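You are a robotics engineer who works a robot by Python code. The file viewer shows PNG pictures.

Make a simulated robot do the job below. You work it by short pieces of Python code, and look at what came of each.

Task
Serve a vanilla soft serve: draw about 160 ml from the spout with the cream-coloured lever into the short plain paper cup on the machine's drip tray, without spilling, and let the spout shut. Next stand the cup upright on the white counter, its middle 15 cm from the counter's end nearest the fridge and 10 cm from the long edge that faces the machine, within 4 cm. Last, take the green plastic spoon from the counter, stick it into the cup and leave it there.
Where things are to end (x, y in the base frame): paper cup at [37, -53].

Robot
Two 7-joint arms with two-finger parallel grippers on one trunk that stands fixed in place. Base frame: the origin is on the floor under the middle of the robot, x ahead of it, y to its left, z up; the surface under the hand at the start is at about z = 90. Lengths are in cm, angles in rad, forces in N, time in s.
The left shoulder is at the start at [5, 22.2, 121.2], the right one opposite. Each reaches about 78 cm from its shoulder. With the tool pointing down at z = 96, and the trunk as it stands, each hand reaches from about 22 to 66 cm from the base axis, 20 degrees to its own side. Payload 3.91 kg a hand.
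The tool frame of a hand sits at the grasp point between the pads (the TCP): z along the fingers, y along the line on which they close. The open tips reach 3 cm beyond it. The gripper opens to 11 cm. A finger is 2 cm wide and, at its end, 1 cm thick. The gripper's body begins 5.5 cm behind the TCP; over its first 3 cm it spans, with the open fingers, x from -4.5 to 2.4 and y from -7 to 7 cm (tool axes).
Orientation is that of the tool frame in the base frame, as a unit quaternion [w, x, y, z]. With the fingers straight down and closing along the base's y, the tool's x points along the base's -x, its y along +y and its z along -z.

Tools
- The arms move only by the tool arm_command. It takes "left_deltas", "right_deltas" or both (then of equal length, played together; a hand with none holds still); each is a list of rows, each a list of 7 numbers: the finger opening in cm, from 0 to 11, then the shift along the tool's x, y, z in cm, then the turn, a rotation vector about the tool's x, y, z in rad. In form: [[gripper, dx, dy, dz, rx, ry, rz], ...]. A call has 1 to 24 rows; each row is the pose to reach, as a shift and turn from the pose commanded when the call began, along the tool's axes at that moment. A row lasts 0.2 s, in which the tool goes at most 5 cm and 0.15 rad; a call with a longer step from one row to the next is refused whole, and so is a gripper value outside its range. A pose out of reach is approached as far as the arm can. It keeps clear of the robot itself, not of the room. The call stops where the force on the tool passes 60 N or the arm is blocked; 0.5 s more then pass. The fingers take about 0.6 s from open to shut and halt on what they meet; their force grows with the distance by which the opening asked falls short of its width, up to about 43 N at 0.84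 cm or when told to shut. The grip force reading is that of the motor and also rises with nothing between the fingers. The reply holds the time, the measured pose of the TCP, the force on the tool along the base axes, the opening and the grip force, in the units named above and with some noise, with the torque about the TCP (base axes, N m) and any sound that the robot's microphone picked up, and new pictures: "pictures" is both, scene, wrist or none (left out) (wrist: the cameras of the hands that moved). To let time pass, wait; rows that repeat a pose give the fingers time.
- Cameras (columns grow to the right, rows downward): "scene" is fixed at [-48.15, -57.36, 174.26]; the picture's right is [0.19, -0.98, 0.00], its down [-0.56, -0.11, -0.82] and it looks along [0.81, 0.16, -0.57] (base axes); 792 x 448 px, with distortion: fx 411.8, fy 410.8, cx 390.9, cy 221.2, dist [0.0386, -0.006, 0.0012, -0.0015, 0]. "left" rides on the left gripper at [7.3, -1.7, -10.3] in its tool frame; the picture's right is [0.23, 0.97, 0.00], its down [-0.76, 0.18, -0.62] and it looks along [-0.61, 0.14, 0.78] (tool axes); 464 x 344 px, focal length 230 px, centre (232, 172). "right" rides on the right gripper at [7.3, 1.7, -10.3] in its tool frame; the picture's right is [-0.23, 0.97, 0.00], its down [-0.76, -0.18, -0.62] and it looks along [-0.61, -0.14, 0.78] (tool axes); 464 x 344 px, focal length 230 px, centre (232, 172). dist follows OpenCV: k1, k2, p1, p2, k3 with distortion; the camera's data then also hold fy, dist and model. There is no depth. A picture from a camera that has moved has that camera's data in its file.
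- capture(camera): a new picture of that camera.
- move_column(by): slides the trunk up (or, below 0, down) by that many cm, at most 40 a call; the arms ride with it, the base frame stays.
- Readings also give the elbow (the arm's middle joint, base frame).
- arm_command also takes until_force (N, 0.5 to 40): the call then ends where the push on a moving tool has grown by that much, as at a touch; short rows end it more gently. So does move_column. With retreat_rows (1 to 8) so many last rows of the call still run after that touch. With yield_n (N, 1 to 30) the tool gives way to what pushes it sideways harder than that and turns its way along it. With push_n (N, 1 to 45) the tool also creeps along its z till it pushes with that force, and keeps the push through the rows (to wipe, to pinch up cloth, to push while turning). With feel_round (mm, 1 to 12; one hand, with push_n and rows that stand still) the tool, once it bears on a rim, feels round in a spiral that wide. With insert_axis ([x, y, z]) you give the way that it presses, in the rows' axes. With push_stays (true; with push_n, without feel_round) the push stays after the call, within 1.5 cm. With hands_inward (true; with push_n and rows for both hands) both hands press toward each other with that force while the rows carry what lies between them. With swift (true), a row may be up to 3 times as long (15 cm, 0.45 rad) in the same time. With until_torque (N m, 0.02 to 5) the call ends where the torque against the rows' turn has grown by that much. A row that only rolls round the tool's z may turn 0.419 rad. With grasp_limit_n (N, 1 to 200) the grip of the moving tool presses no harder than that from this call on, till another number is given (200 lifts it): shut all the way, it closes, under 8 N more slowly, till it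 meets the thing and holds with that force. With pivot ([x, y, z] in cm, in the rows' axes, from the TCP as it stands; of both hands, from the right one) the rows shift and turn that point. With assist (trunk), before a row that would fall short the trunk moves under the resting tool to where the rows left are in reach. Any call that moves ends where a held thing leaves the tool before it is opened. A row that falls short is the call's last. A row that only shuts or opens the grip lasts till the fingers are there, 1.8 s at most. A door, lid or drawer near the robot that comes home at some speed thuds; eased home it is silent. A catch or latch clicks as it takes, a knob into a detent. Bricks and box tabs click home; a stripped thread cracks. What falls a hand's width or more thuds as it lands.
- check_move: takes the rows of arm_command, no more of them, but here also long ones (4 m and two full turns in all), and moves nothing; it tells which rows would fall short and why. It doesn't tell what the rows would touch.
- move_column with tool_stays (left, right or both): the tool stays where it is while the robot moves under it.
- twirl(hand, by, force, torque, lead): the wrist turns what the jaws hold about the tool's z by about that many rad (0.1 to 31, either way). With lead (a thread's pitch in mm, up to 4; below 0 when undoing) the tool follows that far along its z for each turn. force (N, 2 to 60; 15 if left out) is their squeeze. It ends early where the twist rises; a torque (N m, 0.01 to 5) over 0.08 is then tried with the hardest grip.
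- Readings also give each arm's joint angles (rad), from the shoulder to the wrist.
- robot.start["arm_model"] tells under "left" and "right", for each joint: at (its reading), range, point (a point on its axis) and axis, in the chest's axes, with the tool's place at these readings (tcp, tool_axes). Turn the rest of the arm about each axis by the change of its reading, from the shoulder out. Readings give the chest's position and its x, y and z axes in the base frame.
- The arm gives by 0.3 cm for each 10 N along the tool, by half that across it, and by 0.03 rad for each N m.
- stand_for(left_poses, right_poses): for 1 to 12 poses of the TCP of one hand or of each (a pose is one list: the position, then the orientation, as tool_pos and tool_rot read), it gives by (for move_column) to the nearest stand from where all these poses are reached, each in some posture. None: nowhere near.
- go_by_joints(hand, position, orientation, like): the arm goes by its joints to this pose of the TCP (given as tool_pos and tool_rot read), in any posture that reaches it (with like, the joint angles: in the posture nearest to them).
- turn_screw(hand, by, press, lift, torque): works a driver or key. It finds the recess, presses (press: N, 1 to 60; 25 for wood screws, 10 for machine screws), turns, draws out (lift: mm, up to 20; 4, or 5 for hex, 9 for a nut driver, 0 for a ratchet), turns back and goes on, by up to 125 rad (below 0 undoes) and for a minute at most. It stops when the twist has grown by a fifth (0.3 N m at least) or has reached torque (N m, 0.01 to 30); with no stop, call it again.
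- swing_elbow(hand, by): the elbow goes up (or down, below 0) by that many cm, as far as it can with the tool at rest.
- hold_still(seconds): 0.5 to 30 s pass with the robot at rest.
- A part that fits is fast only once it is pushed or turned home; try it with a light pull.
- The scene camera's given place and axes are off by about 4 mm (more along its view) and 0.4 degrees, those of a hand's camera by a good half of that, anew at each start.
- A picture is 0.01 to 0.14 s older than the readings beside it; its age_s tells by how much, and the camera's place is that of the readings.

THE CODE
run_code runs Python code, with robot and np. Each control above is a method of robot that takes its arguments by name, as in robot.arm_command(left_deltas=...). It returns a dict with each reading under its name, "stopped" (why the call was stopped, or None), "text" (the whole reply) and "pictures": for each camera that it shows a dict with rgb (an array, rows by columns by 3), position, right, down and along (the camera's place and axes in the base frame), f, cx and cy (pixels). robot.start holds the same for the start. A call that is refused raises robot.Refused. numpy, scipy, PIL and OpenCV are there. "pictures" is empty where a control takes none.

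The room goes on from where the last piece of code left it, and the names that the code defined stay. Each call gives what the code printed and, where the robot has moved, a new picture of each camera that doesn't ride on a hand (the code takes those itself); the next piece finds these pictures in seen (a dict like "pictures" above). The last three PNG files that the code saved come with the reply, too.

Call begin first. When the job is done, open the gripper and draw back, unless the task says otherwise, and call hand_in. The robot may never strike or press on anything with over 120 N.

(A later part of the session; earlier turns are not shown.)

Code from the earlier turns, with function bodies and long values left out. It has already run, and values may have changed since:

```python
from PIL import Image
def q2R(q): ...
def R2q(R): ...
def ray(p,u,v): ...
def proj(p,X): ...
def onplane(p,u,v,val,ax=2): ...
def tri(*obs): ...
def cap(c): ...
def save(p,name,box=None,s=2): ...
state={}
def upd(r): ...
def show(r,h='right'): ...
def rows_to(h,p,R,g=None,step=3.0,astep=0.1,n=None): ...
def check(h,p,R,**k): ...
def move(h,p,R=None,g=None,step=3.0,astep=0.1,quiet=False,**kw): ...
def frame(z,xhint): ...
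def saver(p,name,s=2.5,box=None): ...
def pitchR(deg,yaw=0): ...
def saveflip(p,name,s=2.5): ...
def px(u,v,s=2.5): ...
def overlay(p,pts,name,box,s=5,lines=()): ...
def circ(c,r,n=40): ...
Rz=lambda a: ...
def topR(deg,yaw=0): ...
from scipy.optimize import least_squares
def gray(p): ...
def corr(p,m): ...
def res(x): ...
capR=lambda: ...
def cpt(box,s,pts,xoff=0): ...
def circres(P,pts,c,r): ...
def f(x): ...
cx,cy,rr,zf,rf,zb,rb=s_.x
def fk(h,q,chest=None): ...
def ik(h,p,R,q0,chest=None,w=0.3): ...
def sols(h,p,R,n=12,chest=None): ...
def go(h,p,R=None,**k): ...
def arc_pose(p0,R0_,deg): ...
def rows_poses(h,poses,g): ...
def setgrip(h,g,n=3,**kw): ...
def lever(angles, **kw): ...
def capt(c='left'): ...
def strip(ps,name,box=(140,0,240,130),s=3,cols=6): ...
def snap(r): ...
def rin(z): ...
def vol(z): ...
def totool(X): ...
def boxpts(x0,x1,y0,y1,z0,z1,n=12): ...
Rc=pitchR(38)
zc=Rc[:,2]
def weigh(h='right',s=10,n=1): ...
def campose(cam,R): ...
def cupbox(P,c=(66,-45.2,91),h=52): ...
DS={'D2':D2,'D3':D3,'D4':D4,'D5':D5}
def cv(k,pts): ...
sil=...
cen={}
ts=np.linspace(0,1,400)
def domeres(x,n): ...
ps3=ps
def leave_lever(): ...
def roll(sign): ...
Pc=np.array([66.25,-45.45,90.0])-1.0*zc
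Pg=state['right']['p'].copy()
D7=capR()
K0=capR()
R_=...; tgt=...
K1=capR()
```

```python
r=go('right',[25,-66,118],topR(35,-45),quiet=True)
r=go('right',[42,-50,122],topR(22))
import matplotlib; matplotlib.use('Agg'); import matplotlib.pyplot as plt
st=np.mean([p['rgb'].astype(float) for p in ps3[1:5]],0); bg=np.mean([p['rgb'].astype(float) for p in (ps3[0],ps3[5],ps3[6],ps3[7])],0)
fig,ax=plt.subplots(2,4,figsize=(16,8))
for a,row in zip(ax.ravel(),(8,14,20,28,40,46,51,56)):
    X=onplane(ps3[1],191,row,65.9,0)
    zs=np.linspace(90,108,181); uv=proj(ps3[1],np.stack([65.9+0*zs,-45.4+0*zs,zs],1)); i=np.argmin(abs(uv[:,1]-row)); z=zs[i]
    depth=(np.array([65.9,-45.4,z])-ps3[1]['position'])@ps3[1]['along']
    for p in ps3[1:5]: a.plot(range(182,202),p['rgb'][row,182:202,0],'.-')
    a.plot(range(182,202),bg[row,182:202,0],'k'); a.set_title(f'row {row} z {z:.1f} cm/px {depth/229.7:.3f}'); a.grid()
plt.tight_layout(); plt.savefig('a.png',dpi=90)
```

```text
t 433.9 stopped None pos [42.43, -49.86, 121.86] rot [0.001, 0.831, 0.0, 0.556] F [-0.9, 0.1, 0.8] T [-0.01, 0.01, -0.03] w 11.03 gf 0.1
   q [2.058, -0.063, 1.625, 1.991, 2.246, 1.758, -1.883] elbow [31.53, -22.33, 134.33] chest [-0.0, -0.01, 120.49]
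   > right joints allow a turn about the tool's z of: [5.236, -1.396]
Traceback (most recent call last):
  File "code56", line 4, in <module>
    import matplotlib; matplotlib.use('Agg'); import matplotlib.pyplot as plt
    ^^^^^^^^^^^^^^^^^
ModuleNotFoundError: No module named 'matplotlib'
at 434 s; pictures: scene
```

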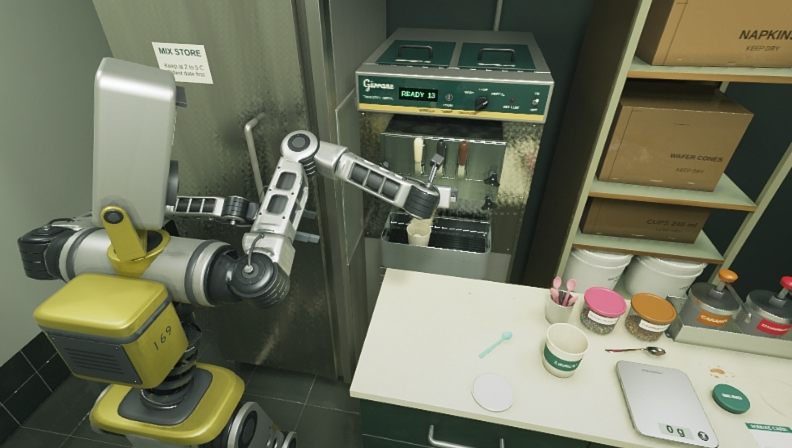

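```python
st=np.mean([p['rgb'].astype(float) for p in ps3[1:5]],0); bg=np.mean([p['rgb'].astype(float) for p in (ps3[0],ps3[5],ps3[6],ps3[7])],0)
zs=np.linspace(90,108,181); uv=proj(ps3[1],np.stack([65.9+0*zs,-45.4+0*zs,zs],1))
for row in (8,11,14,17,20,24,28,40,43,46,49,52,55,57):
    i=np.argmin(abs(uv[:,1]-row)); z=zs[i]
    depth=(np.array([65.9,-45.4,z])-ps3[1]['position'])@ps3[1]['along']
    d=(st-bg)[row,184:200,0]; ws=[]
    for p in ps3[1:5]:
        dd=(p['rgb'].astype(float)-bg)[row,184:200,0]; xs=np.linspace(0,15,1501); f_=np.interp(xs,np.arange(16),dd); lev=(200-bg[row,184:200,0].mean())/2
        ws.append((xs[f_>lev].max()-xs[f_>lev].min()))
    w=np.mean(ws)*depth/229.7; v=np.sqrt(2*981*(107.5-z))
    print(row,'z',round(z,1),'wpx',round(np.mean(ws),2),'wcm',round(w,2),'Qball',round(np.pi/4*w*w*v,1),st[row,186:198,0].astype(int))
im=Image.fromarray(st.astype(np.uint8)).crop((170,0,215,90)).resize((540,1080),Image.NEAREST)
im2=Image.fromarray(ps3[2]['rgb']).crop((170,0,215,90)).resize((540,1080),Image.NEAREST)
Image.fromarray(np.hstack([np.array(im),np.array(im2)])).save('a.png')
```

```text
8 z 103.4 wpx 4.88 wcm 0.64 Qball 28.9 [ 84  72  69  86  80 189 175 207 253 175  43  49]
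11 z 103.1 wpx 4.61 wcm 0.61 Qball 27.1 [ 82  84  70  72  95 204 177 216 253 136  45  48]
14 z 102.7 wpx 4.22 wcm 0.56 Qball 24.3 [ 87  63  74  59  60 208 191 208 250  57  41  48]
17 z 102.3 wpx 4.1 wcm 0.55 Qball 24.4 [ 53  57  55  67  76 209 201 201 236  56  41  44]
20 z 101.9 wpx 3.85 wcm 0.53 Qball 22.8 [ 36  47  26  30  79 203 207 189 177  50  40  45]
24 z 101.4 wpx 3.41 wcm 0.47 Qball 19.2 [ 28  31  32  29 108 178 195 185  68  33  39  39]
28 z 100.9 wpx 4.0 wcm 0.56 Qball 28.2 [ 27  31  29  50 210 168 190 179  36  24  26  27]
40 z 99.2 wpx 3.43 wcm 0.5 Qball 25.4 [ 42  42  43 120 198 224 183  45  46  49  50  49]
43 z 98.7 wpx 3.58 wcm 0.53 Qball 29.1 [ 57  56  57 181 197 237 140  41  46  49  47  48]
46 z 98.3 wpx 3.47 wcm 0.52 Qball 28.5 [ 58  57  61 191 195 240 121  44  50  51  52  51]
49 z 97.8 wpx 3.3 wcm 0.5 Qball 27.2 [ 60  57  62 218 199 249  84  55  57  56  54  53]
52 z 97.3 wpx 3.23 wcm 0.49 Qball 27.2 [ 50  46  71 217 213 241  61  58  61  57  54  49]
55 z 96.8 wpx 3.39 wcm 0.53 Qball 31.5 [ 50  43  94 216 238 207  81  94  73  77  54  58]
57 z 96.5 wpx 3.25 wcm 0.51 Qball 29.7 [ 45  57 149 215 249 170  66  72  52  56  57  56]
at 434 s; pictures: a.png
```

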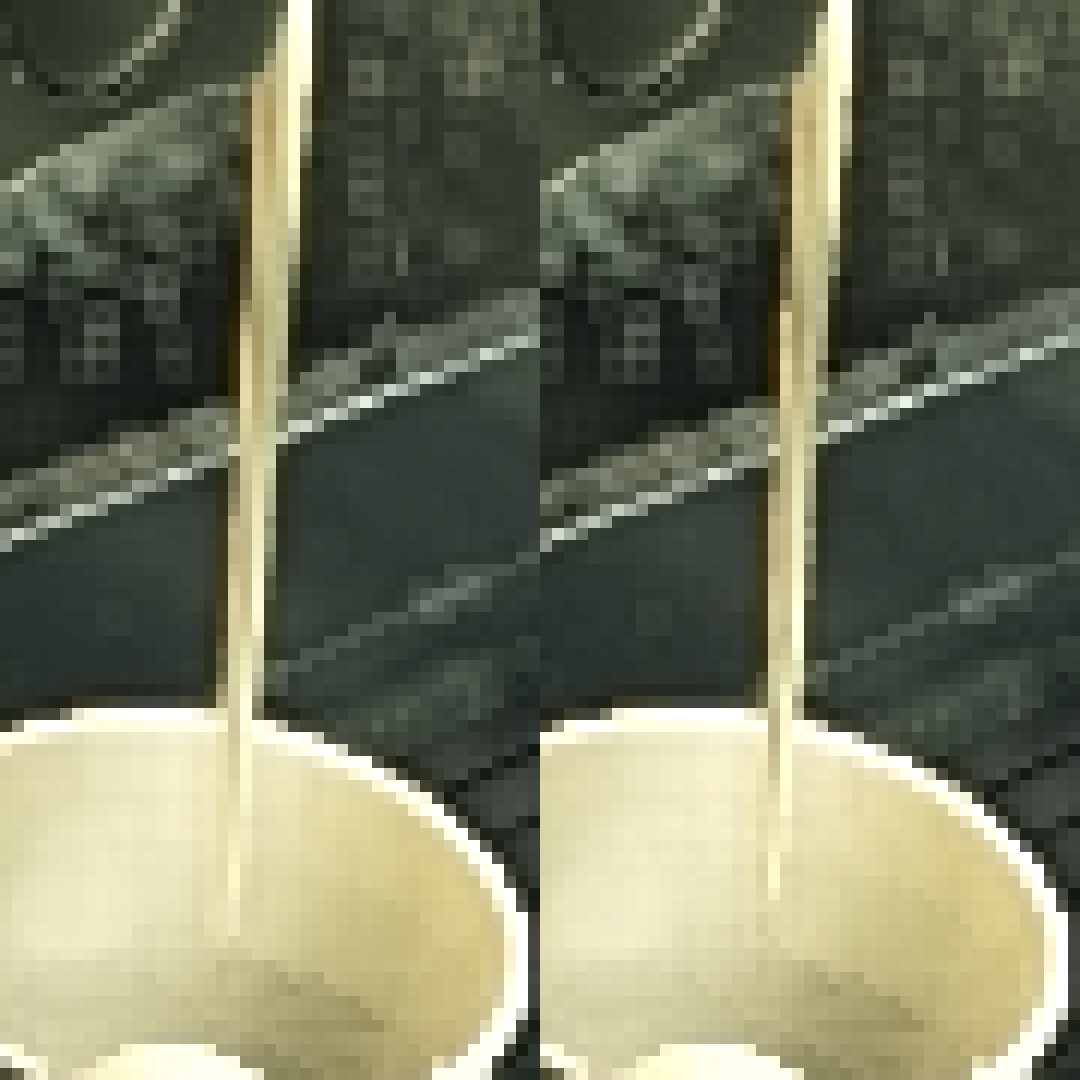

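```python
rim7_=[((u+.5)/7-.5+cupbox(D7,h=60)[0],(v+.5)/7-.5+cupbox(D7,h=60)[1]) for u,v in [(163,400),(200,255),(310,145),(460,103),(600,135),(705,250),(724,380),(675,510),(570,598),(430,642),(290,608),(195,520)]]
s_=least_squares(lambda x: circres(D7,rim7_,np.array([x[0],x[1],92.73]),x[2]),[66.3,-45.5,4.4]); print(s_.x)
cnow=s_.x[:2]
r=go('right',[44,-51,112],topR(30),quiet=True)
roll(+1)
Pc=np.array([cnow[0],cnow[1],90.0])-1.0*zc
r=go('right',Pc-12*zc,Rc)
Rc4=capR()
overlay(Rc4,[circ([cnow[0],cnow[1],92.73],rr,40)],'a.png',(150,50,330,170),5)
```

```text
[ 65.85 -45.44   4.29]
t 439.3 stopped None pos [55.71, -45.62, 97.99] rot [0.439, -0.003, 0.898, 0.001] F [-0.4, 0.7, 0.0] T [0.01, 0.0, 0.01] w 11.03 gf 0.1
   q [1.868, 0.021, 2.314, 1.583, 2.332, 1.007, 1.058] elbow [33.64, -24.5, 128.15] chest [0.01, 0.06, 120.67]
   > right joints allow a turn about the tool's z of: [2.094, -2.094]
at 439 s; pictures: scene, a.png
```

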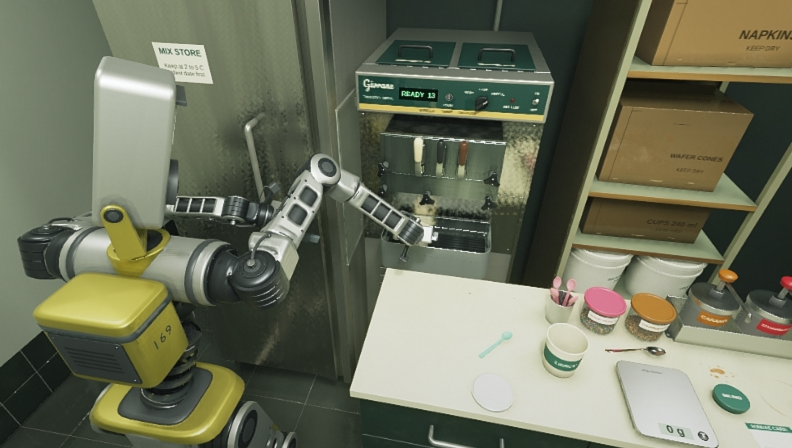

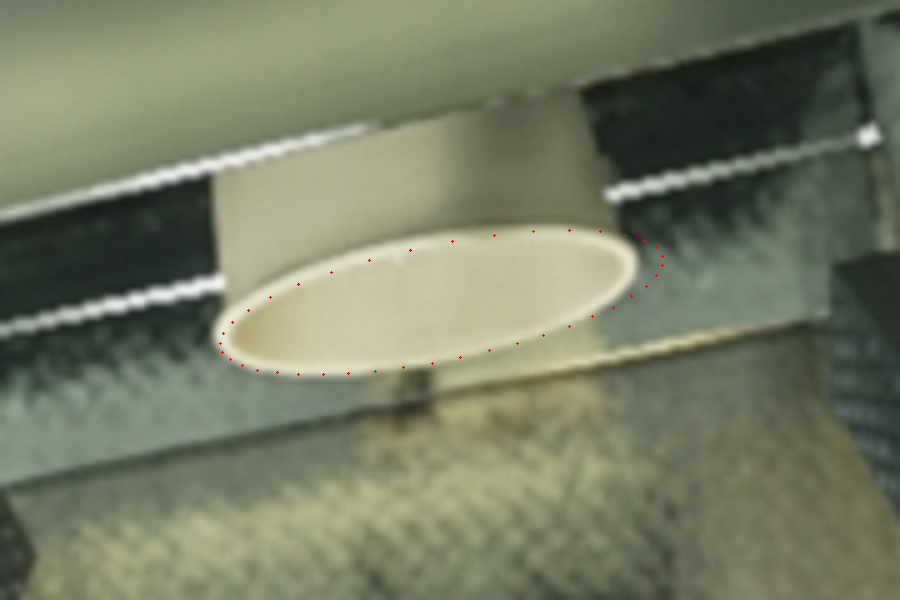

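```python
Pc=np.array([65.85,-45.6,90.0])-1.0*zc
r=go('right',Pc-5*zc,Rc,step=1.5,quiet=True)
r=move('right',Pc,Rc,step=0.6,until_force=4); assert not r['stopped']
r=setgrip('right',0,10,grasp_limit_n=4.0); show(r)
Pg=state['right']['p'].copy()
r=move('right',Pg+[0,0,1.8],Rc,step=0.45); assert not r['stopped']
w4=weigh(s=5)
assert w4[2]<-0.95
for tgt in ([62.6,-50,93.2],[62.1,-54.5,94.5],[61.9,-54.5,98.6]):
    r=go('right',tgt,Rc,step=1.0,until_force=4,quiet=True)
    assert not r['stopped'],r['stopped']
show(r)
P=capR(); saver(P,'a.png',2.5)
```

```text
t 443.2 stopped None pos [64.98, -45.57, 90.78] rot [0.436, 0.0, 0.9, -0.001] F [0.5, 0.1, 0.0] T [0.0, 0.0, -0.01] w 11.03 gf 0.0
   q [1.527, 0.096, 2.264, 0.965, 2.34, 0.768, 1.384] elbow [34.29, -26.56, 117.79] chest [0.02, 0.08, 120.16]
   > right joints allow a turn about the tool's z of: [1.745, -4.712]
t 447.6 stopped None pos [64.93, -45.64, 90.89] rot [0.436, 0.001, 0.9, 0.0] F [0.8, 0.5, 1.4] T [-0.01, -0.01, 0.0] w 7.05 gf 4.1
   q [1.529, 0.094, 2.264, 0.969, 2.34, 0.77, 1.382] elbow [34.62, -26.55, 117.61] chest [0.01, 0.09, 120.16]
   > right joints allow a turn about the tool's z of: [1.745, -4.712]
t 448.7 stopped None pos [65.06, -45.62, 92.48] rot [0.44, 0.001, 0.898, -0.001] F [0.0, -0.1, -1.5] T [-0.01, 0.0, -0.01] w 7.05 gf 4.2
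   q [1.567, 0.082, 2.255, 1.005, 2.328, 0.787, 1.388] elbow [34.73, -26.09, 118.9] chest [0.03, 0.09, 120.16]
   > right joints allow a turn about the tool's z of: [1.745, -1.745]
mean force [[0.06, 0.03, -1.21]]
t 460.4 stopped None pos [61.92, -54.58, 98.73] rot [0.438, 0.0, 0.899, 0.0] F [0.1, -0.2, -1.4] T [-0.01, 0.01, 0.02] w 7.05 gf 4.7
   q [1.648, 0.265, 2.143, 0.949, 2.173, 0.953, 1.489] elbow [33.28, -31.7, 121.72] chest [0.03, 0.08, 120.16]
   > right joints allow a turn about the tool's z of: [1.571, -4.887]
at 460 s; pictures: scene, a.png
```

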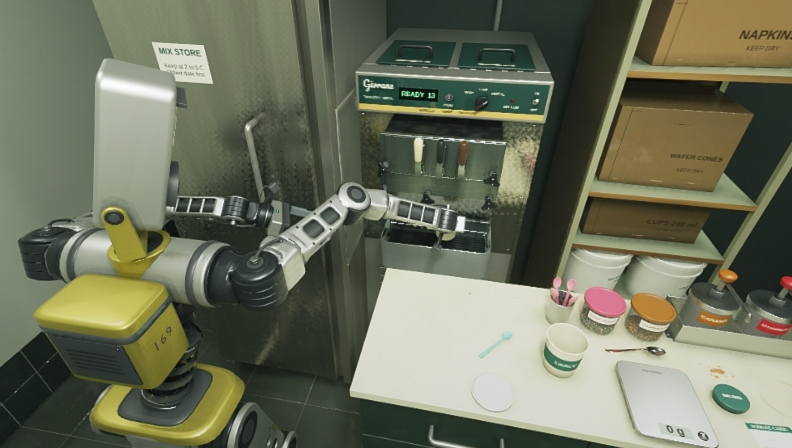

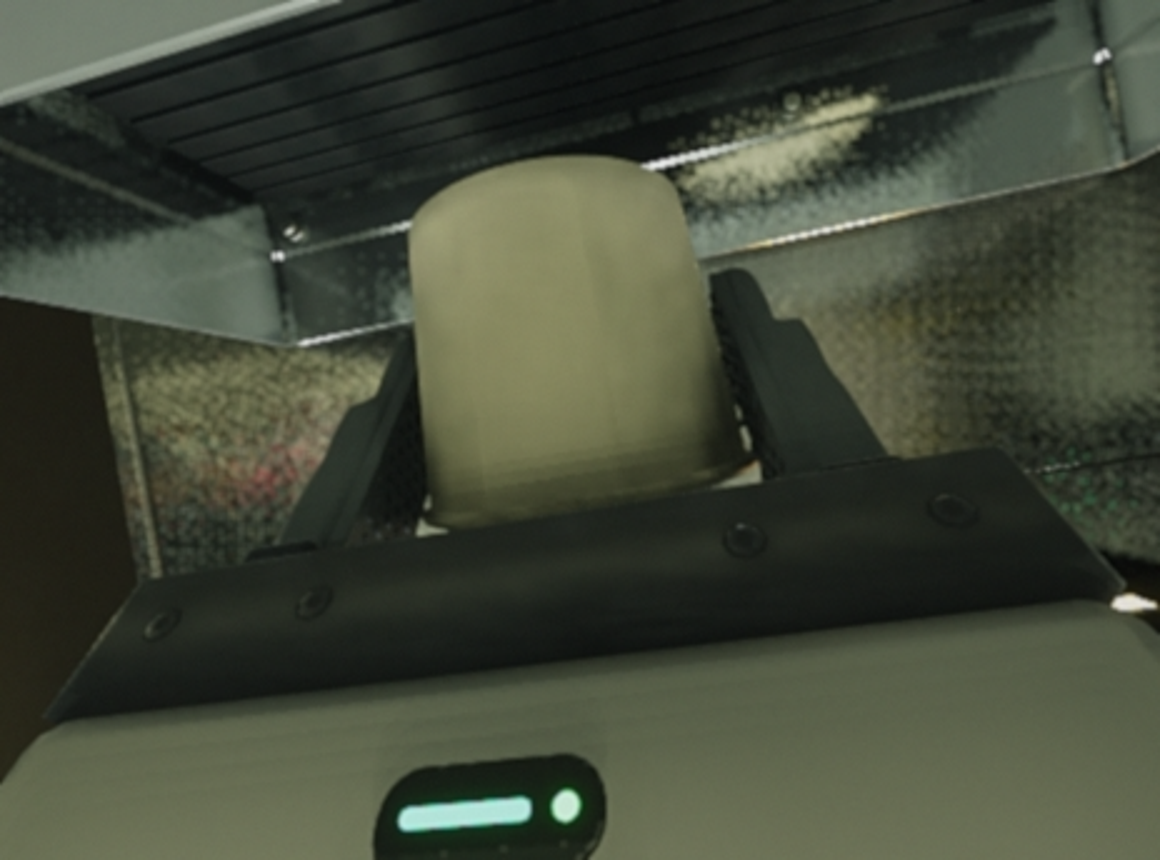

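```python
r=go('right',[55,-54.5,99.0],Rc,step=1.0,until_force=4,quiet=True); assert not r['stopped']
r=go('right',[36.3,-53,98.0],Rc,step=1.5)
r=go('right',[36.3,-53,95.2],Rc,step=0.7,quiet=True)
z=95.2
for i in range(9):
    z-=0.22
    r=move('right',[36.3,-53,z],Rc,quiet=True)
    r=upd(robot.hold_still(seconds=1.0)); fz=r['right_mean force'][2]
    print(round(z,2),r['right_tool_pos'],r['right_mean force'],r['right_gripper_width'])
    if fz>-0.2: break
saver(capR(),'a.png',2); saver(cap('left'),'b.png',2)
```

```text
t 466.7 stopped None pos [36.32, -53.06, 97.84] rot [0.439, 0.001, 0.899, -0.001] F [-0.1, -0.1, -1.4] T [0.01, 0.02, -0.02] w 7.05 gf 3.9
   q [1.799, 0.278, 2.077, 1.936, 2.274, 1.576, 0.761] elbow [32.26, -31.75, 125.99] chest [0.02, -0.02, 120.55]
   > right joints allow a turn about the tool's z of: [2.618, -4.363]
94.98 [36.13, -52.98, 95.09] [-0.23, -0.35, -1.2] 7.05
94.76 [36.33, -53.03, 94.67] [-0.09, -0.07, -1.02] 7.05
94.54 [36.39, -53.09, 94.66] [-0.08, 0.14, -1.04] 7.05
94.32 [36.08, -52.88, 94.3] [-0.14, 0.41, -0.89] 7.05
94.1 [36.33, -52.98, 94.06] [-0.23, -0.12, 1.7] 7.04
at 475 s; pictures: scene, a.png, b.png
```

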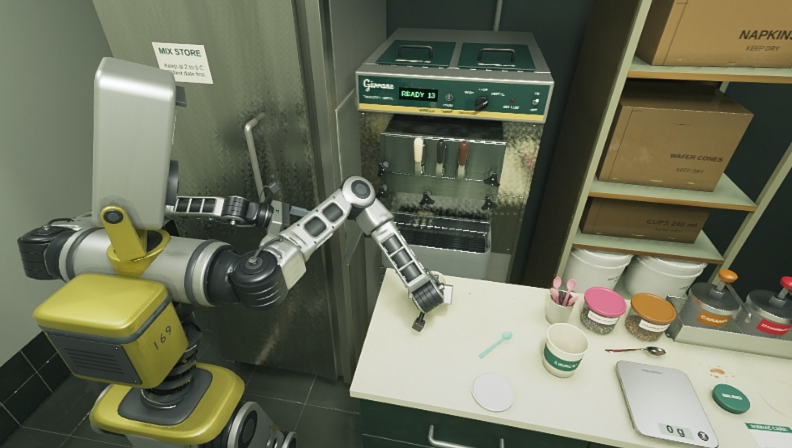

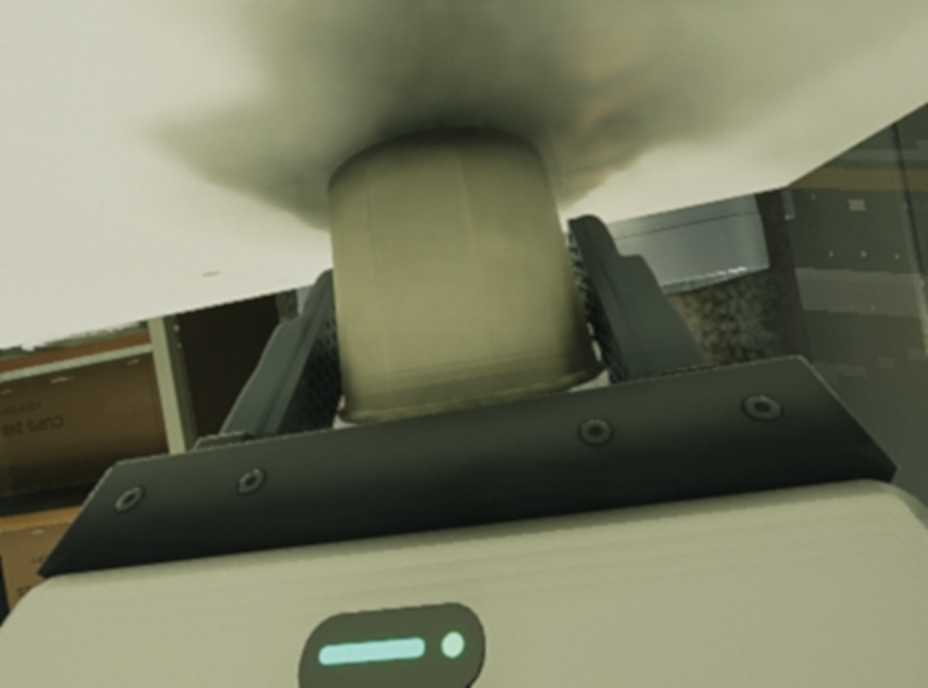

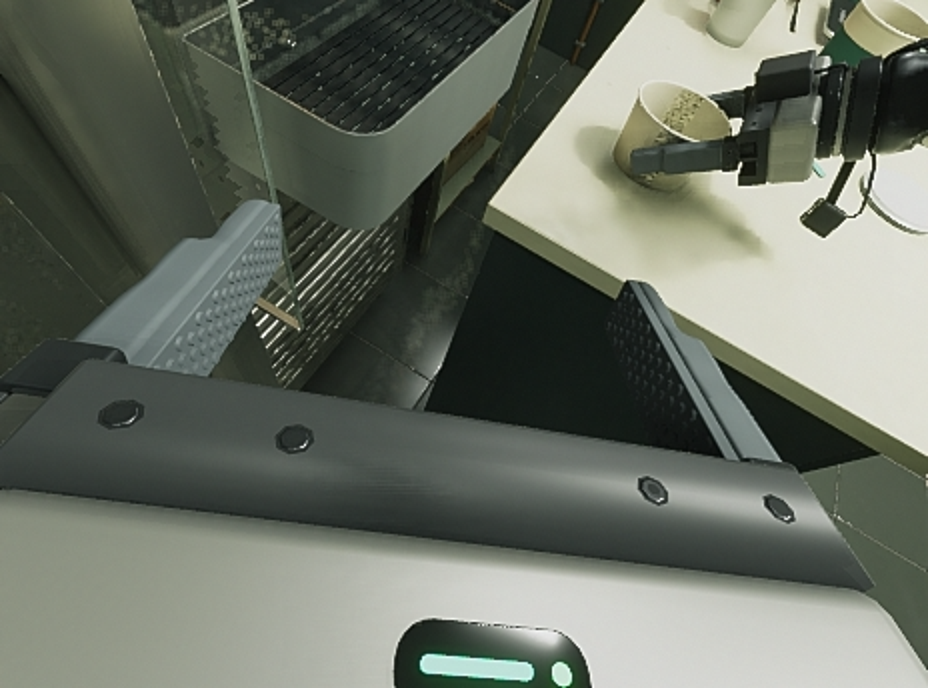

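```python
r=setgrip('right',7.9,3); r=setgrip('right',11,3)
Pp=state['right']['p'].copy()
r=go('right',Pp-4*zc+[0,0,1],Rc,step=1.0,quiet=True)
r=go('right',Pp-7*zc+[0,0,8],Rc,step=2.0,quiet=True)
r=go('right',campose([24,-52,114],pitchR(80)),pitchR(80),quiet=True); E1=capR()
r=go('right',campose([35,-52,114],pitchR(100)),pitchR(100)); E2=capR()
saver(E1,'a.png',2.5); saver(E2,'b.png',2.5)
```

```text
t 483.6 stopped None pos [40.52, -53.47, 102.67] rot [-0.086, 0.002, 0.996, -0.003] F [-0.4, 0.7, 0.2] T [-0.03, 0.0, -0.02] w 11.01 gf 0.1
   q [1.613, 0.063, 1.593, 1.255, 1.356, 1.6, 1.827] elbow [34.73, -26.12, 121.33] chest [-0.09, -0.01, 120.28]
   > right joints allow a turn about the tool's z of: [1.047, -5.411]
at 484 s; pictures: scene, a.png, b.png
```

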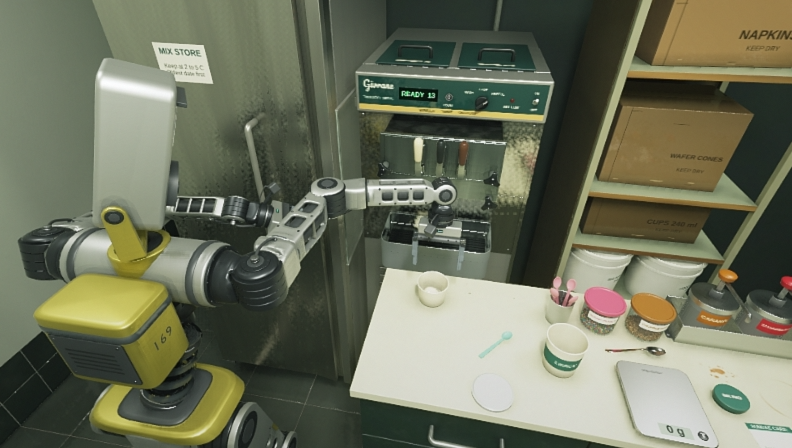

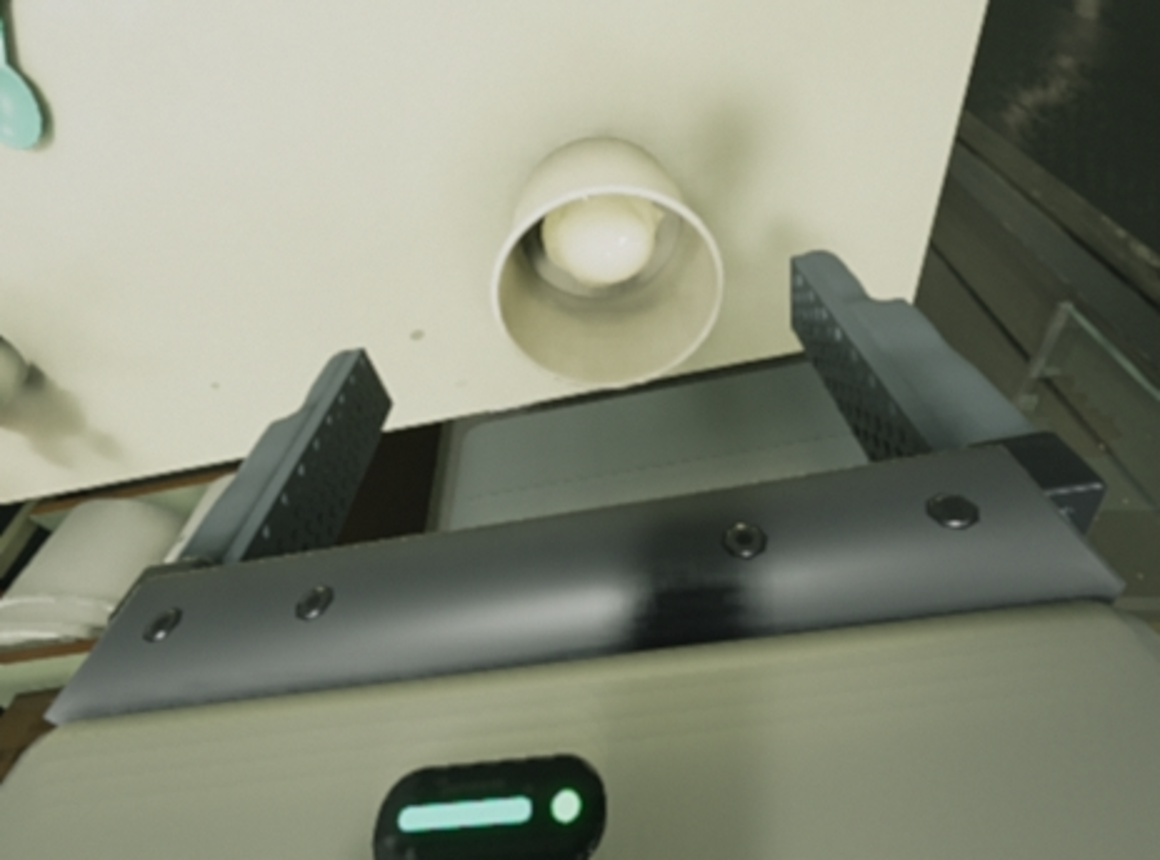

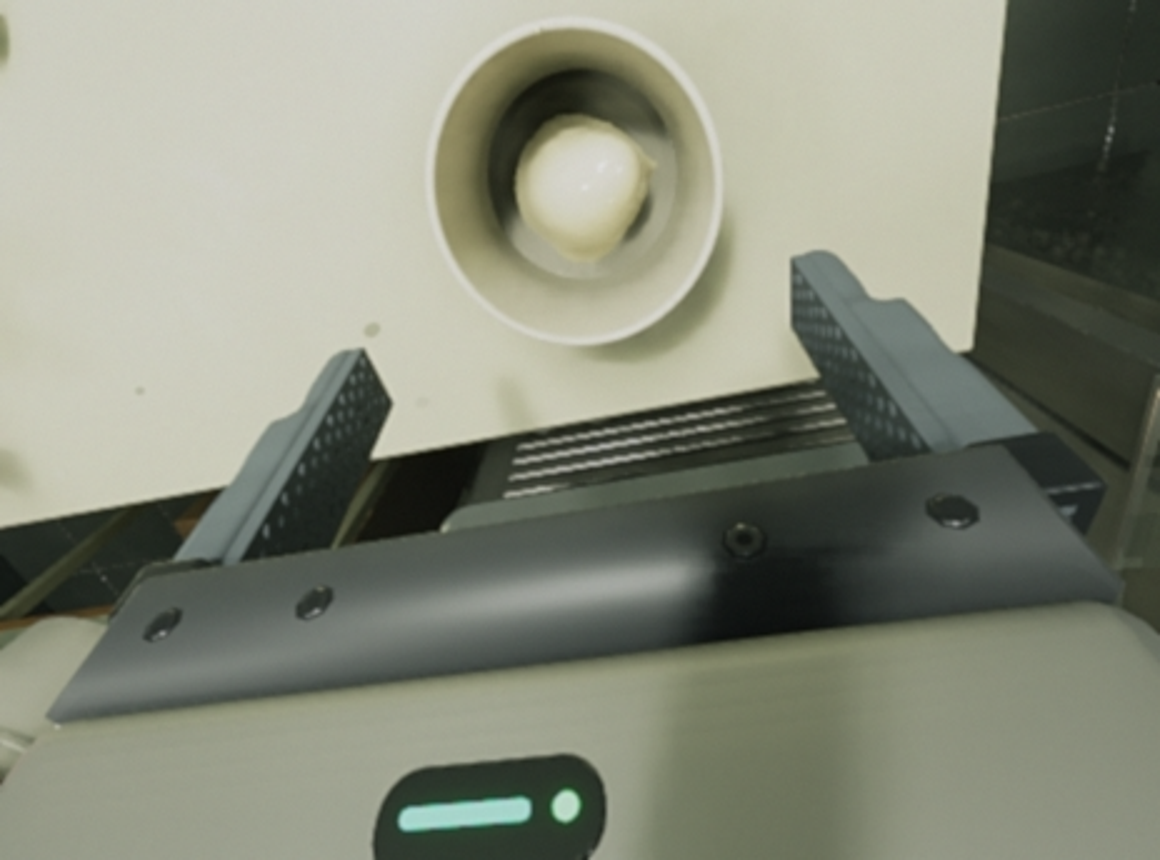

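```python
zr=90+6.08; zfl=90+0.78
rimE2=[px(*a) for a in [(430,185),(455,95),(510,37),(570,19),(640,37),(700,105),(719,190),(700,270),(645,327),(580,344),(505,320),(450,260)]]
rimE1=[px(*a) for a in [(496,290),(520,230),(560,200),(610,190),(670,204),(712,245),(721,285),(700,335),(660,372),(545,370),(510,335)]]
cE={}
for k,P,pts in (('E2',E2,rimE2),('E1',E1,rimE1)):
    s_=least_squares(lambda x: circres(P,pts,np.array([x[0],x[1],zr]),x[2]),[37,-53,4.4]); print(k,s_.x,np.std(s_.fun)); cE[k]=s_.x
print('corner',onplane(E2,*px(973,349),90),'edge',onplane(E2,*px(1005,5),90),onplane(E2,*px(100,509),90))
silE2=[px(*a) for a in [(516,190),(525,150),(548,122),(578,114),(610,122),(640,145),(650,170),(645,200),(628,228),(608,252),(585,260),(560,248),(530,222)]]
silE1=[px(*a) for a in [(543,230),(548,255),(570,274),(600,284),(630,275),(650,252),(658,225)]]
fp=np.array([onplane(E2,u,v,zfl+0.1) for u,v in silE2]); A=0.5*abs(np.dot(fp[:,0],np.roll(fp[:,1],1))-np.dot(fp[:,1],np.roll(fp[:,0],1))); print('footprint area',A*1.04)
data=[(DS[k],np.array([cen[k][0],cen[k][1],zf]),cv(k,sil[k])) for k in DS]+[(E2,np.array([*cE['E2'][:2],zfl]),silE2),(E1,np.array([*cE['E1'][:2],zfl]),silE1)]
def domeres2(x,n):
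    ax_,ay_,a,b,th,H,sx,sy=x; o=[]
    for P,c,pts in data:
        for u,v in pts:
            o_,r_=ray(P,u,v); t0=(c[2]+4.6-o_[2])/r_[2]; t1=(c[2]-o_[2])/r_[2]
            X=o_+np.outer(t0+(t1-t0)*ts,r_)-c
            dx=X[:,0]-ax_-sx*X[:,2]; dy=X[:,1]-ay_-sy*X[:,2]
            e=np.hypot((dx*np.cos(th)+dy*np.sin(th))/a,(-dx*np.sin(th)+dy*np.cos(th))/b)
            o.append((np.sqrt(e**2+(np.clip(X[:,2],0,None)/H)**n).min()-1)*2.5)
    return np.r_[o,sx*0.3,sy*0.3]
for n in (1,1.5,2,3):
    s_=least_squares(domeres2,[0,0,2.7,2.5,0,2.2,0,0],args=(n,)); x=s_.x
    print(n,x,'rms',np.std(s_.fun).round(3),'vol',round(np.pi*x[2]*x[3]*x[5]*n/(n+1),1))
saver(E2,'a.png',8,(165,0,295,145))
```

```text
E2 [ 36.96 -53.19   4.32] 0.07505143227067325
E1 [ 36.88 -53.26   4.22] 0.06917183173694591
corner [ 47.22 -38.29  90.  ] edge [ 34.84 -38.33  90.  ] [ 47.13 -82.59  90.  ]
footprint area 18.86051623776715
1 [ 0.18 -0.01  2.53  2.48 -0.33  3.37 -0.16  0.22] rms 0.112 vol 33.3
1.5 [ 0.17 -0.05  2.44  2.48  1.35  3.05 -0.21  0.23] rms 0.116 vol 34.8
2 [ 0.19 -0.1   2.43  2.4   0.15  2.82 -0.25  0.25] rms 0.128 vol 34.5
3 [ 0.23 -0.17  2.39  2.32  3.56  2.53 -0.3   0.3 ] rms 0.146 vol 33.0
at 484 s; pictures: a.png
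```

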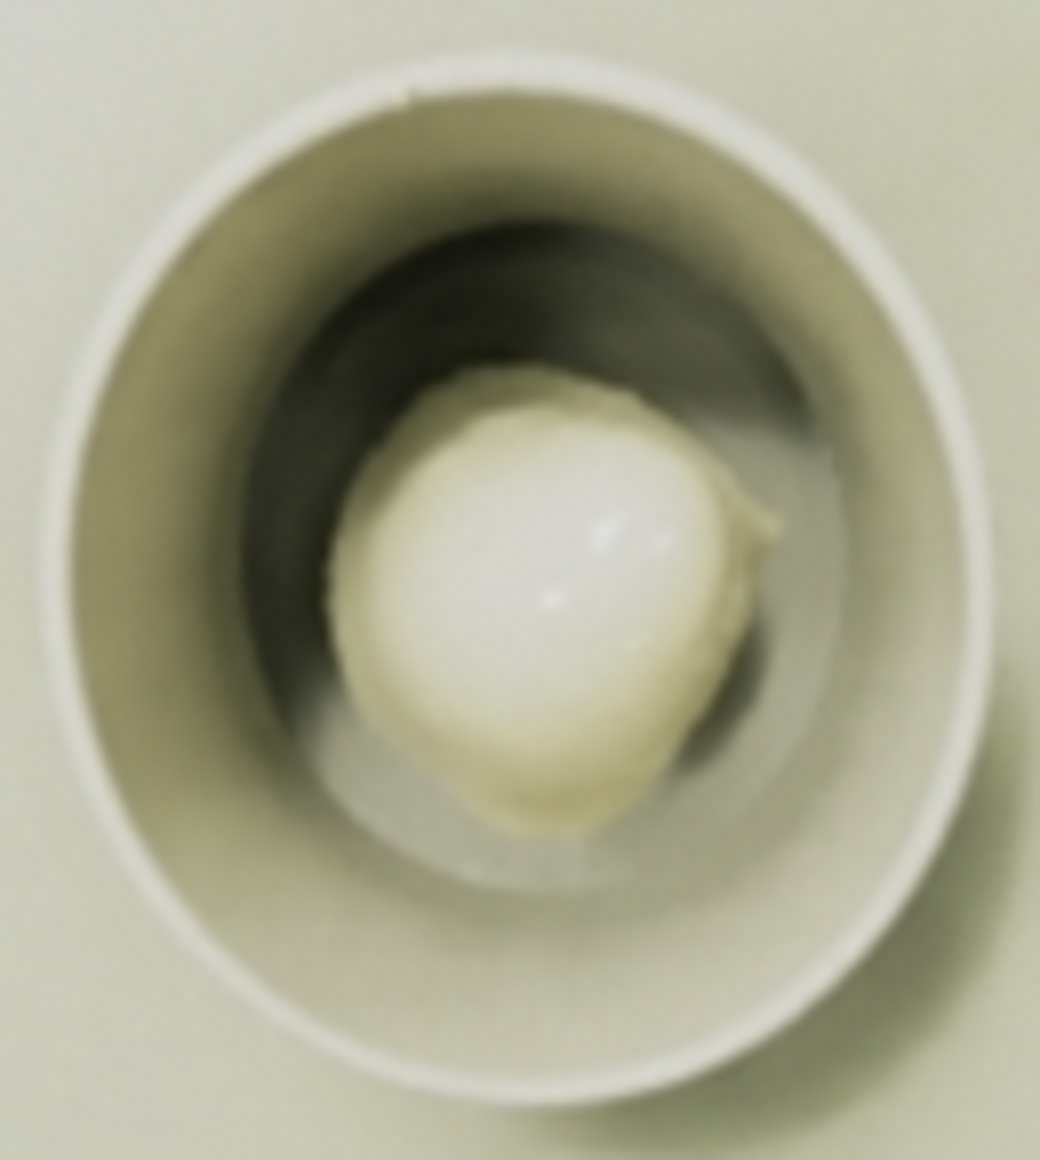

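```python
cupT=np.array([36.95,-53.2])
r=go('right',[30,-58,108],pitchR(90,-20),quiet=True)
r=go('right',[20,-66,106],pitchR(85,-41)); F1=capR()
r=go('right',[17,-64,101],pitchR(65,-41)); F2=capR()
saver(F1,'a.png',2.5); saver(F2,'b.png',2.5)
```

```text
t 486.5 stopped None pos [20.16, -65.97, 106.01] rot [0.041, 0.354, 0.934, -0.016] F [0.3, -0.6, 0.5] T [-0.02, 0.04, -0.04] w 11.01 gf 0.0
   q [1.766, 0.496, 1.511, 1.529, 1.485, 1.52, 1.834] elbow [29.67, -37.95, 125.52] chest [-0.05, -0.01, 120.28]
   > right joints allow a turn about the tool's z of: [1.047, -4.887]
t 487.8 stopped None pos [17.12, -64.04, 100.96] rot [0.205, 0.342, 0.914, -0.08] F [0.4, 0.0, -0.3] T [0.01, 0.01, 0.02] w 11.01 gf 0.1
   q [1.813, 0.496, 1.689, 1.915, 1.897, 1.344, 1.358] elbow [29.6, -37.92, 126.38] chest [-0.07, -0.01, 120.28]
   > right joints allow a turn about the tool's z of: [1.745, -4.712]
at 488 s; pictures: scene, a.png, b.png
```

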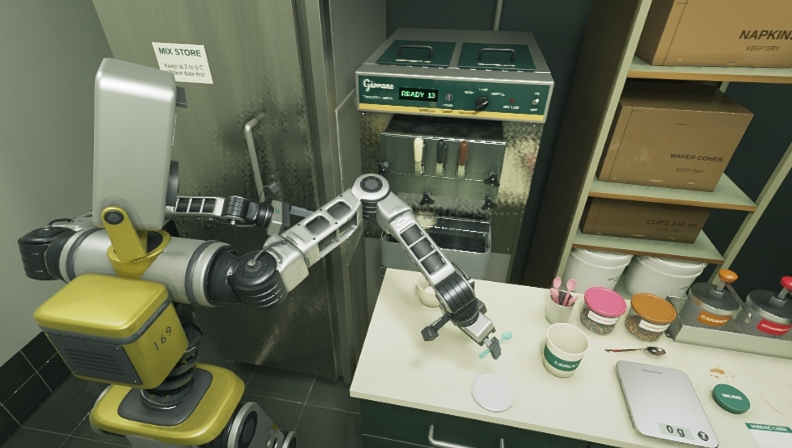

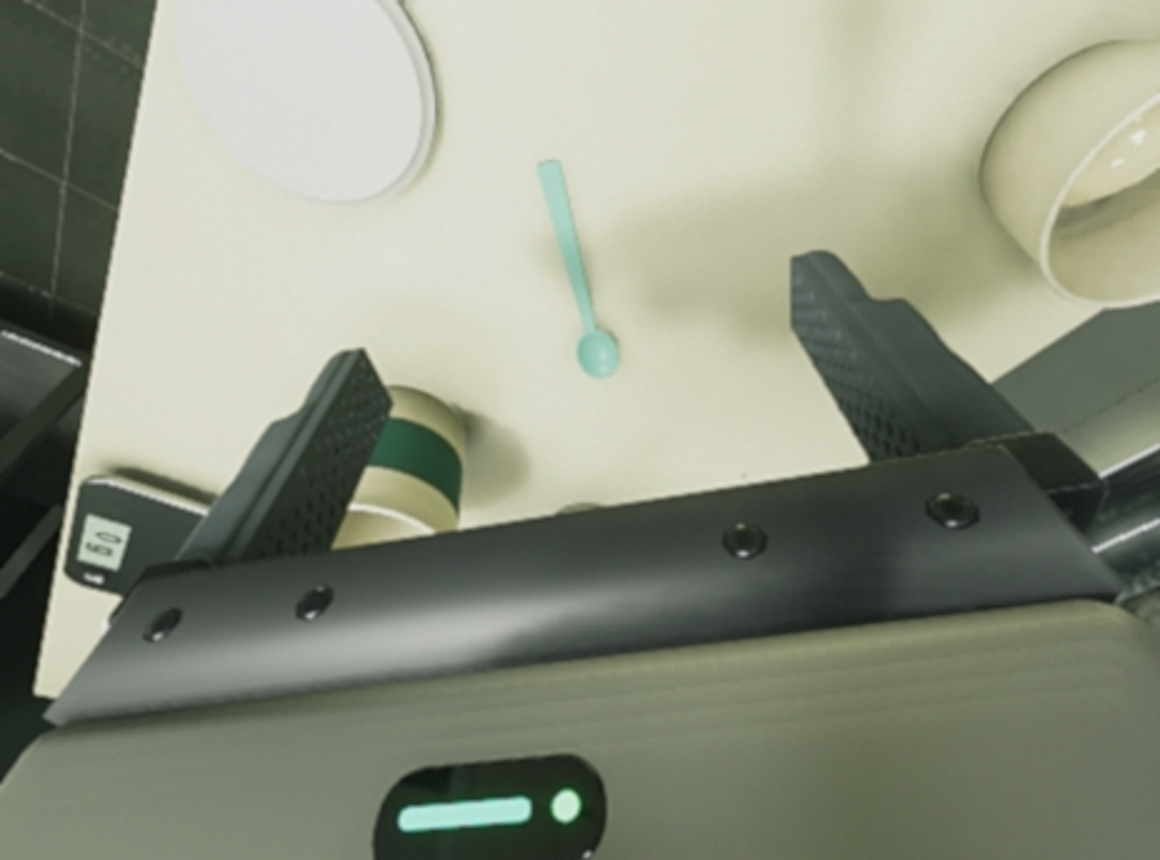

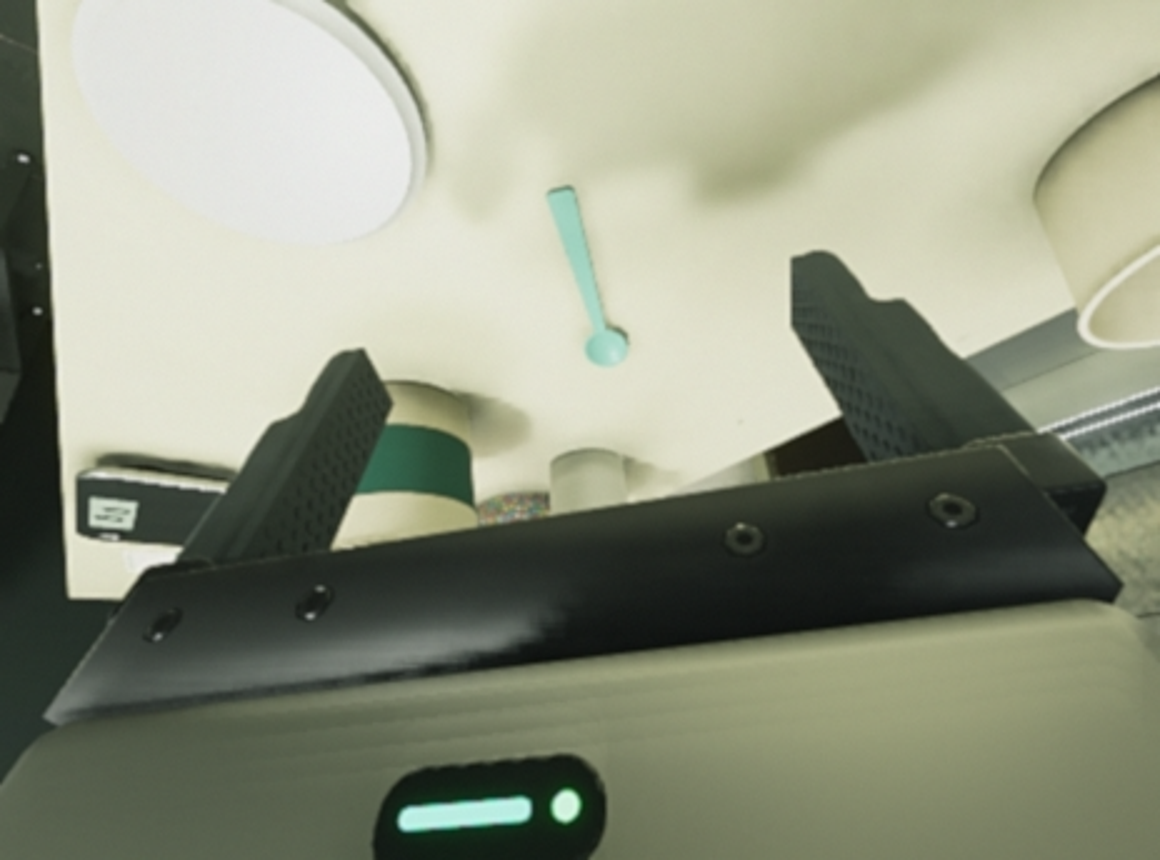

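```python
for n,a,b,z_ in [('end',(549,161),(561,187),90.2),('neck',(591,330),(600,330),90.5),('tip',(603,378),(609,366),90.6)]:
    print(n,tri((F1,*px(*a)),(F2,*px(*b))),onplane(F1,*px(*a),z_),onplane(F2,*px(*b),z_))
print('width',np.linalg.norm(onplane(F2,*px(549,195),90.2)-onplane(F2,*px(576,191),90.2)),'bowl',np.linalg.norm(onplane(F1,*px(578,356),90.6)-onplane(F1,*px(619,351),90.6)))
print('lid edge',onplane(F2,*px(428,150),90.3),onplane(F2,*px(400,215),90.8))
print('tall cup foot',onplane(F1,*px(410,388),90))
```

```text
end (array([ 19.38, -66.57,  89.84]), [0.12, 0.12]) [ 19.4  -66.38  90.2 ] [ 19.11 -66.43  90.2 ]
neck (array([ 25.82, -72.34,  90.11]), [0.12, 0.12]) [ 25.74 -72.04  90.5 ] [ 25.39 -72.06  90.5 ]
tip (array([ 28.21, -74.49,  90.23]), [0.15, 0.15]) [ 28.11 -74.15  90.6 ] [ 27.72 -74.2   90.6 ]
width 0.9923719515173015 bowl 2.213654756398759
lid edge [ 14.54 -67.52  90.3 ] [ 14.64 -70.1   90.8 ]
tall cup foot [ 19.74 -81.39  90.  ]
at 488 s; pictures: none, as the robot has not moved
```

```python
sp_end=np.array([19.35,-66.45,90.2]); sp_tip=np.array([28.05,-74.25,90.5])
dsp=(sp_tip-sp_end)*[1,1,0]; dsp/=np.linalg.norm(dsp); yaw=np.degrees(np.arctan2(dsp[1],dsp[0]))
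Rs_=pitchR(80,yaw); gp=sp_end+1.6*dsp
Ps=gp-0.52*dsp; Ps[2]=93.15
r=go('right',Ps+[0,0,5],Rs_,g=3.0,step=2,quiet=True)
r=go('right',Ps+[0,0,1.5],Rs_,step=1.0)
F3=capR(); saver(F3,'a.png',2.5)
T=state['right']
print('end in tool',T['R'].T@(onplane(F3,*proj(F3,sp_end)[0],90.2)-T['p']))
overlay(F3,[np.linspace(sp_end,sp_tip,12)],'b.png',(170,90,320,230),6)
```

```text
t 490.5 stopped None pos [20.3, -67.14, 94.82] rot [0.084, 0.352, 0.932, -0.031] F [-0.4, 0.4, 0.2] T [0.0, -0.01, 0.01] w 7.06 gf 0.0
   q [1.632, 0.56, 1.824, 1.524, 1.686, 1.253, 1.742] elbow [29.19, -39.63, 121.29] chest [-0.07, -0.02, 120.28]
   > right joints allow a turn about the tool's z of: [1.222, -5.236]
end in tool [ 1.97 -0.12  4.34]
at 491 s; pictures: scene, a.png, b.png
```

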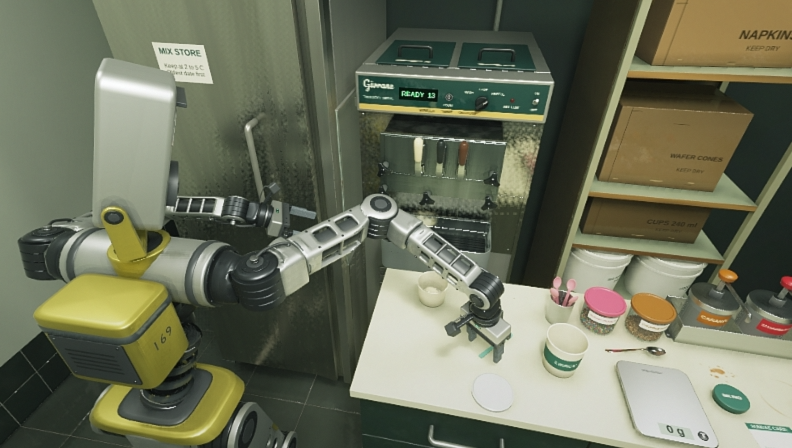

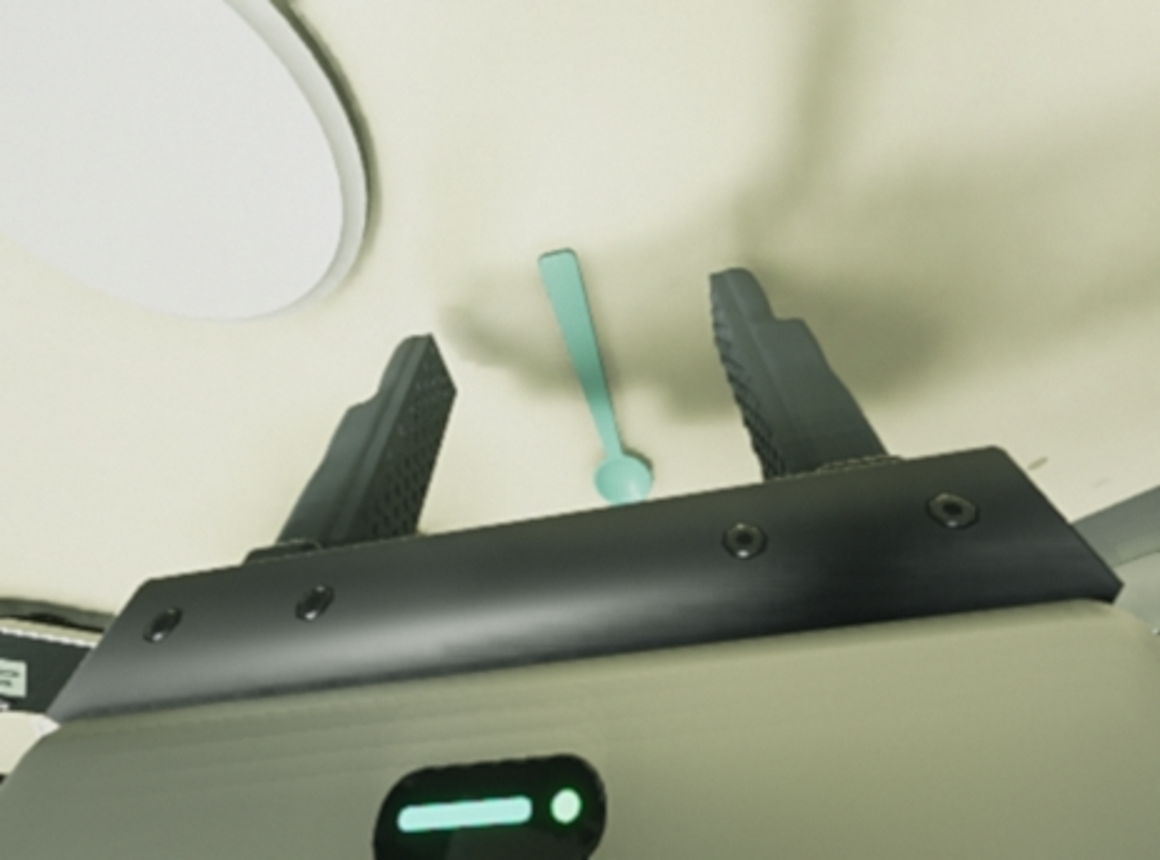

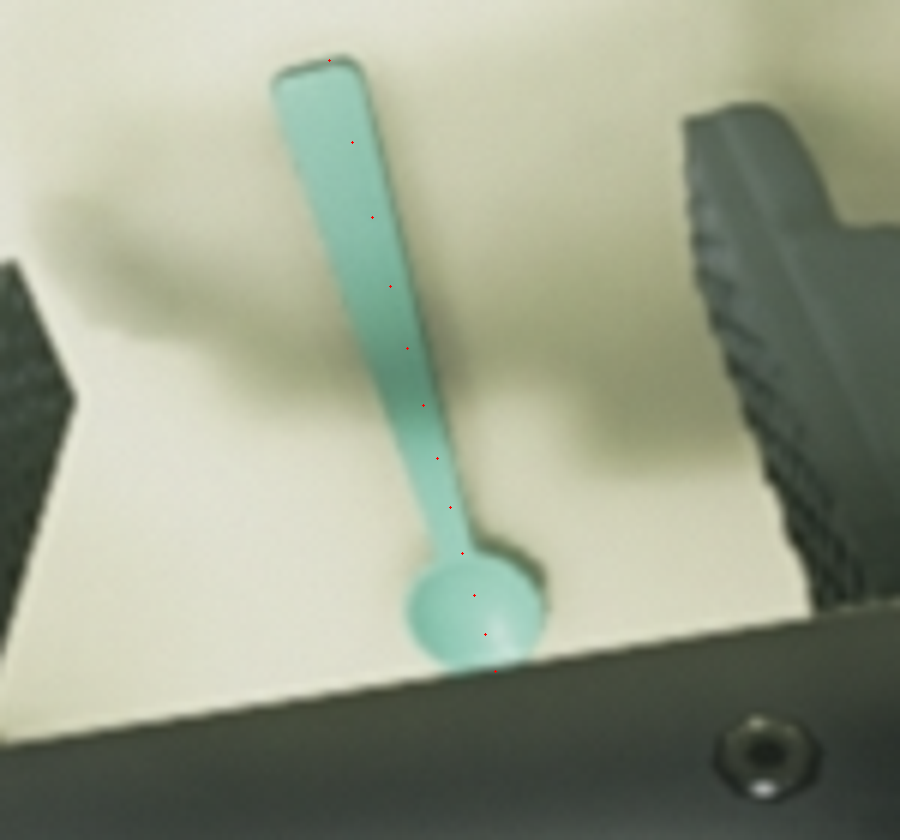

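```python
r=setgrip('right',3.0,4,grasp_limit_n=18); print(r['right_gripper_width'])
Ps2=Ps+Rs_[:,1]*(-0.15)
r=move('right',Ps2+[0,0,0.7],Rs_,step=0.5,quiet=True)
r=move('right',Ps2+[0,0,-0.5],Rs_,step=0.1,until_force=2.0)
zt=state['right']['p'][2]
print(weigh(s=1))
F4=capR(); saver(F4,'a.png',5,(150,80,330,230))
```

```text
3.1
t 496.9 stopped stopped in row 9 (right hand): the force on the tool changed by as much as was asked; the commanded pose now lies on the row's line, as far along as the tool got pos [20.04, -67.28, 93.26] rot [0.082, 0.356, 0.93, -0.032] F [-0.5, 1.1, 0.3] T [0.01, -0.05, 0.01] w 3.1 gf 0.1
   q [1.604, 0.576, 1.868, 1.504, 1.705, 1.222, 1.745] elbow [28.94, -40.07, 120.63] chest [-0.07, -0.02, 120.27]
   > right joints allow a turn about the tool's z of: [1.222, -5.236]
   > stopped in row 9 (right hand): the force on the tool changed by as much as was asked; the commanded pose now lies on the row's line, as far along as the tool got
mean force [[-0.22, 0.24, -0.21]]
[-0.22  0.24 -0.21]
at 498 s; pictures: scene, a.png
```

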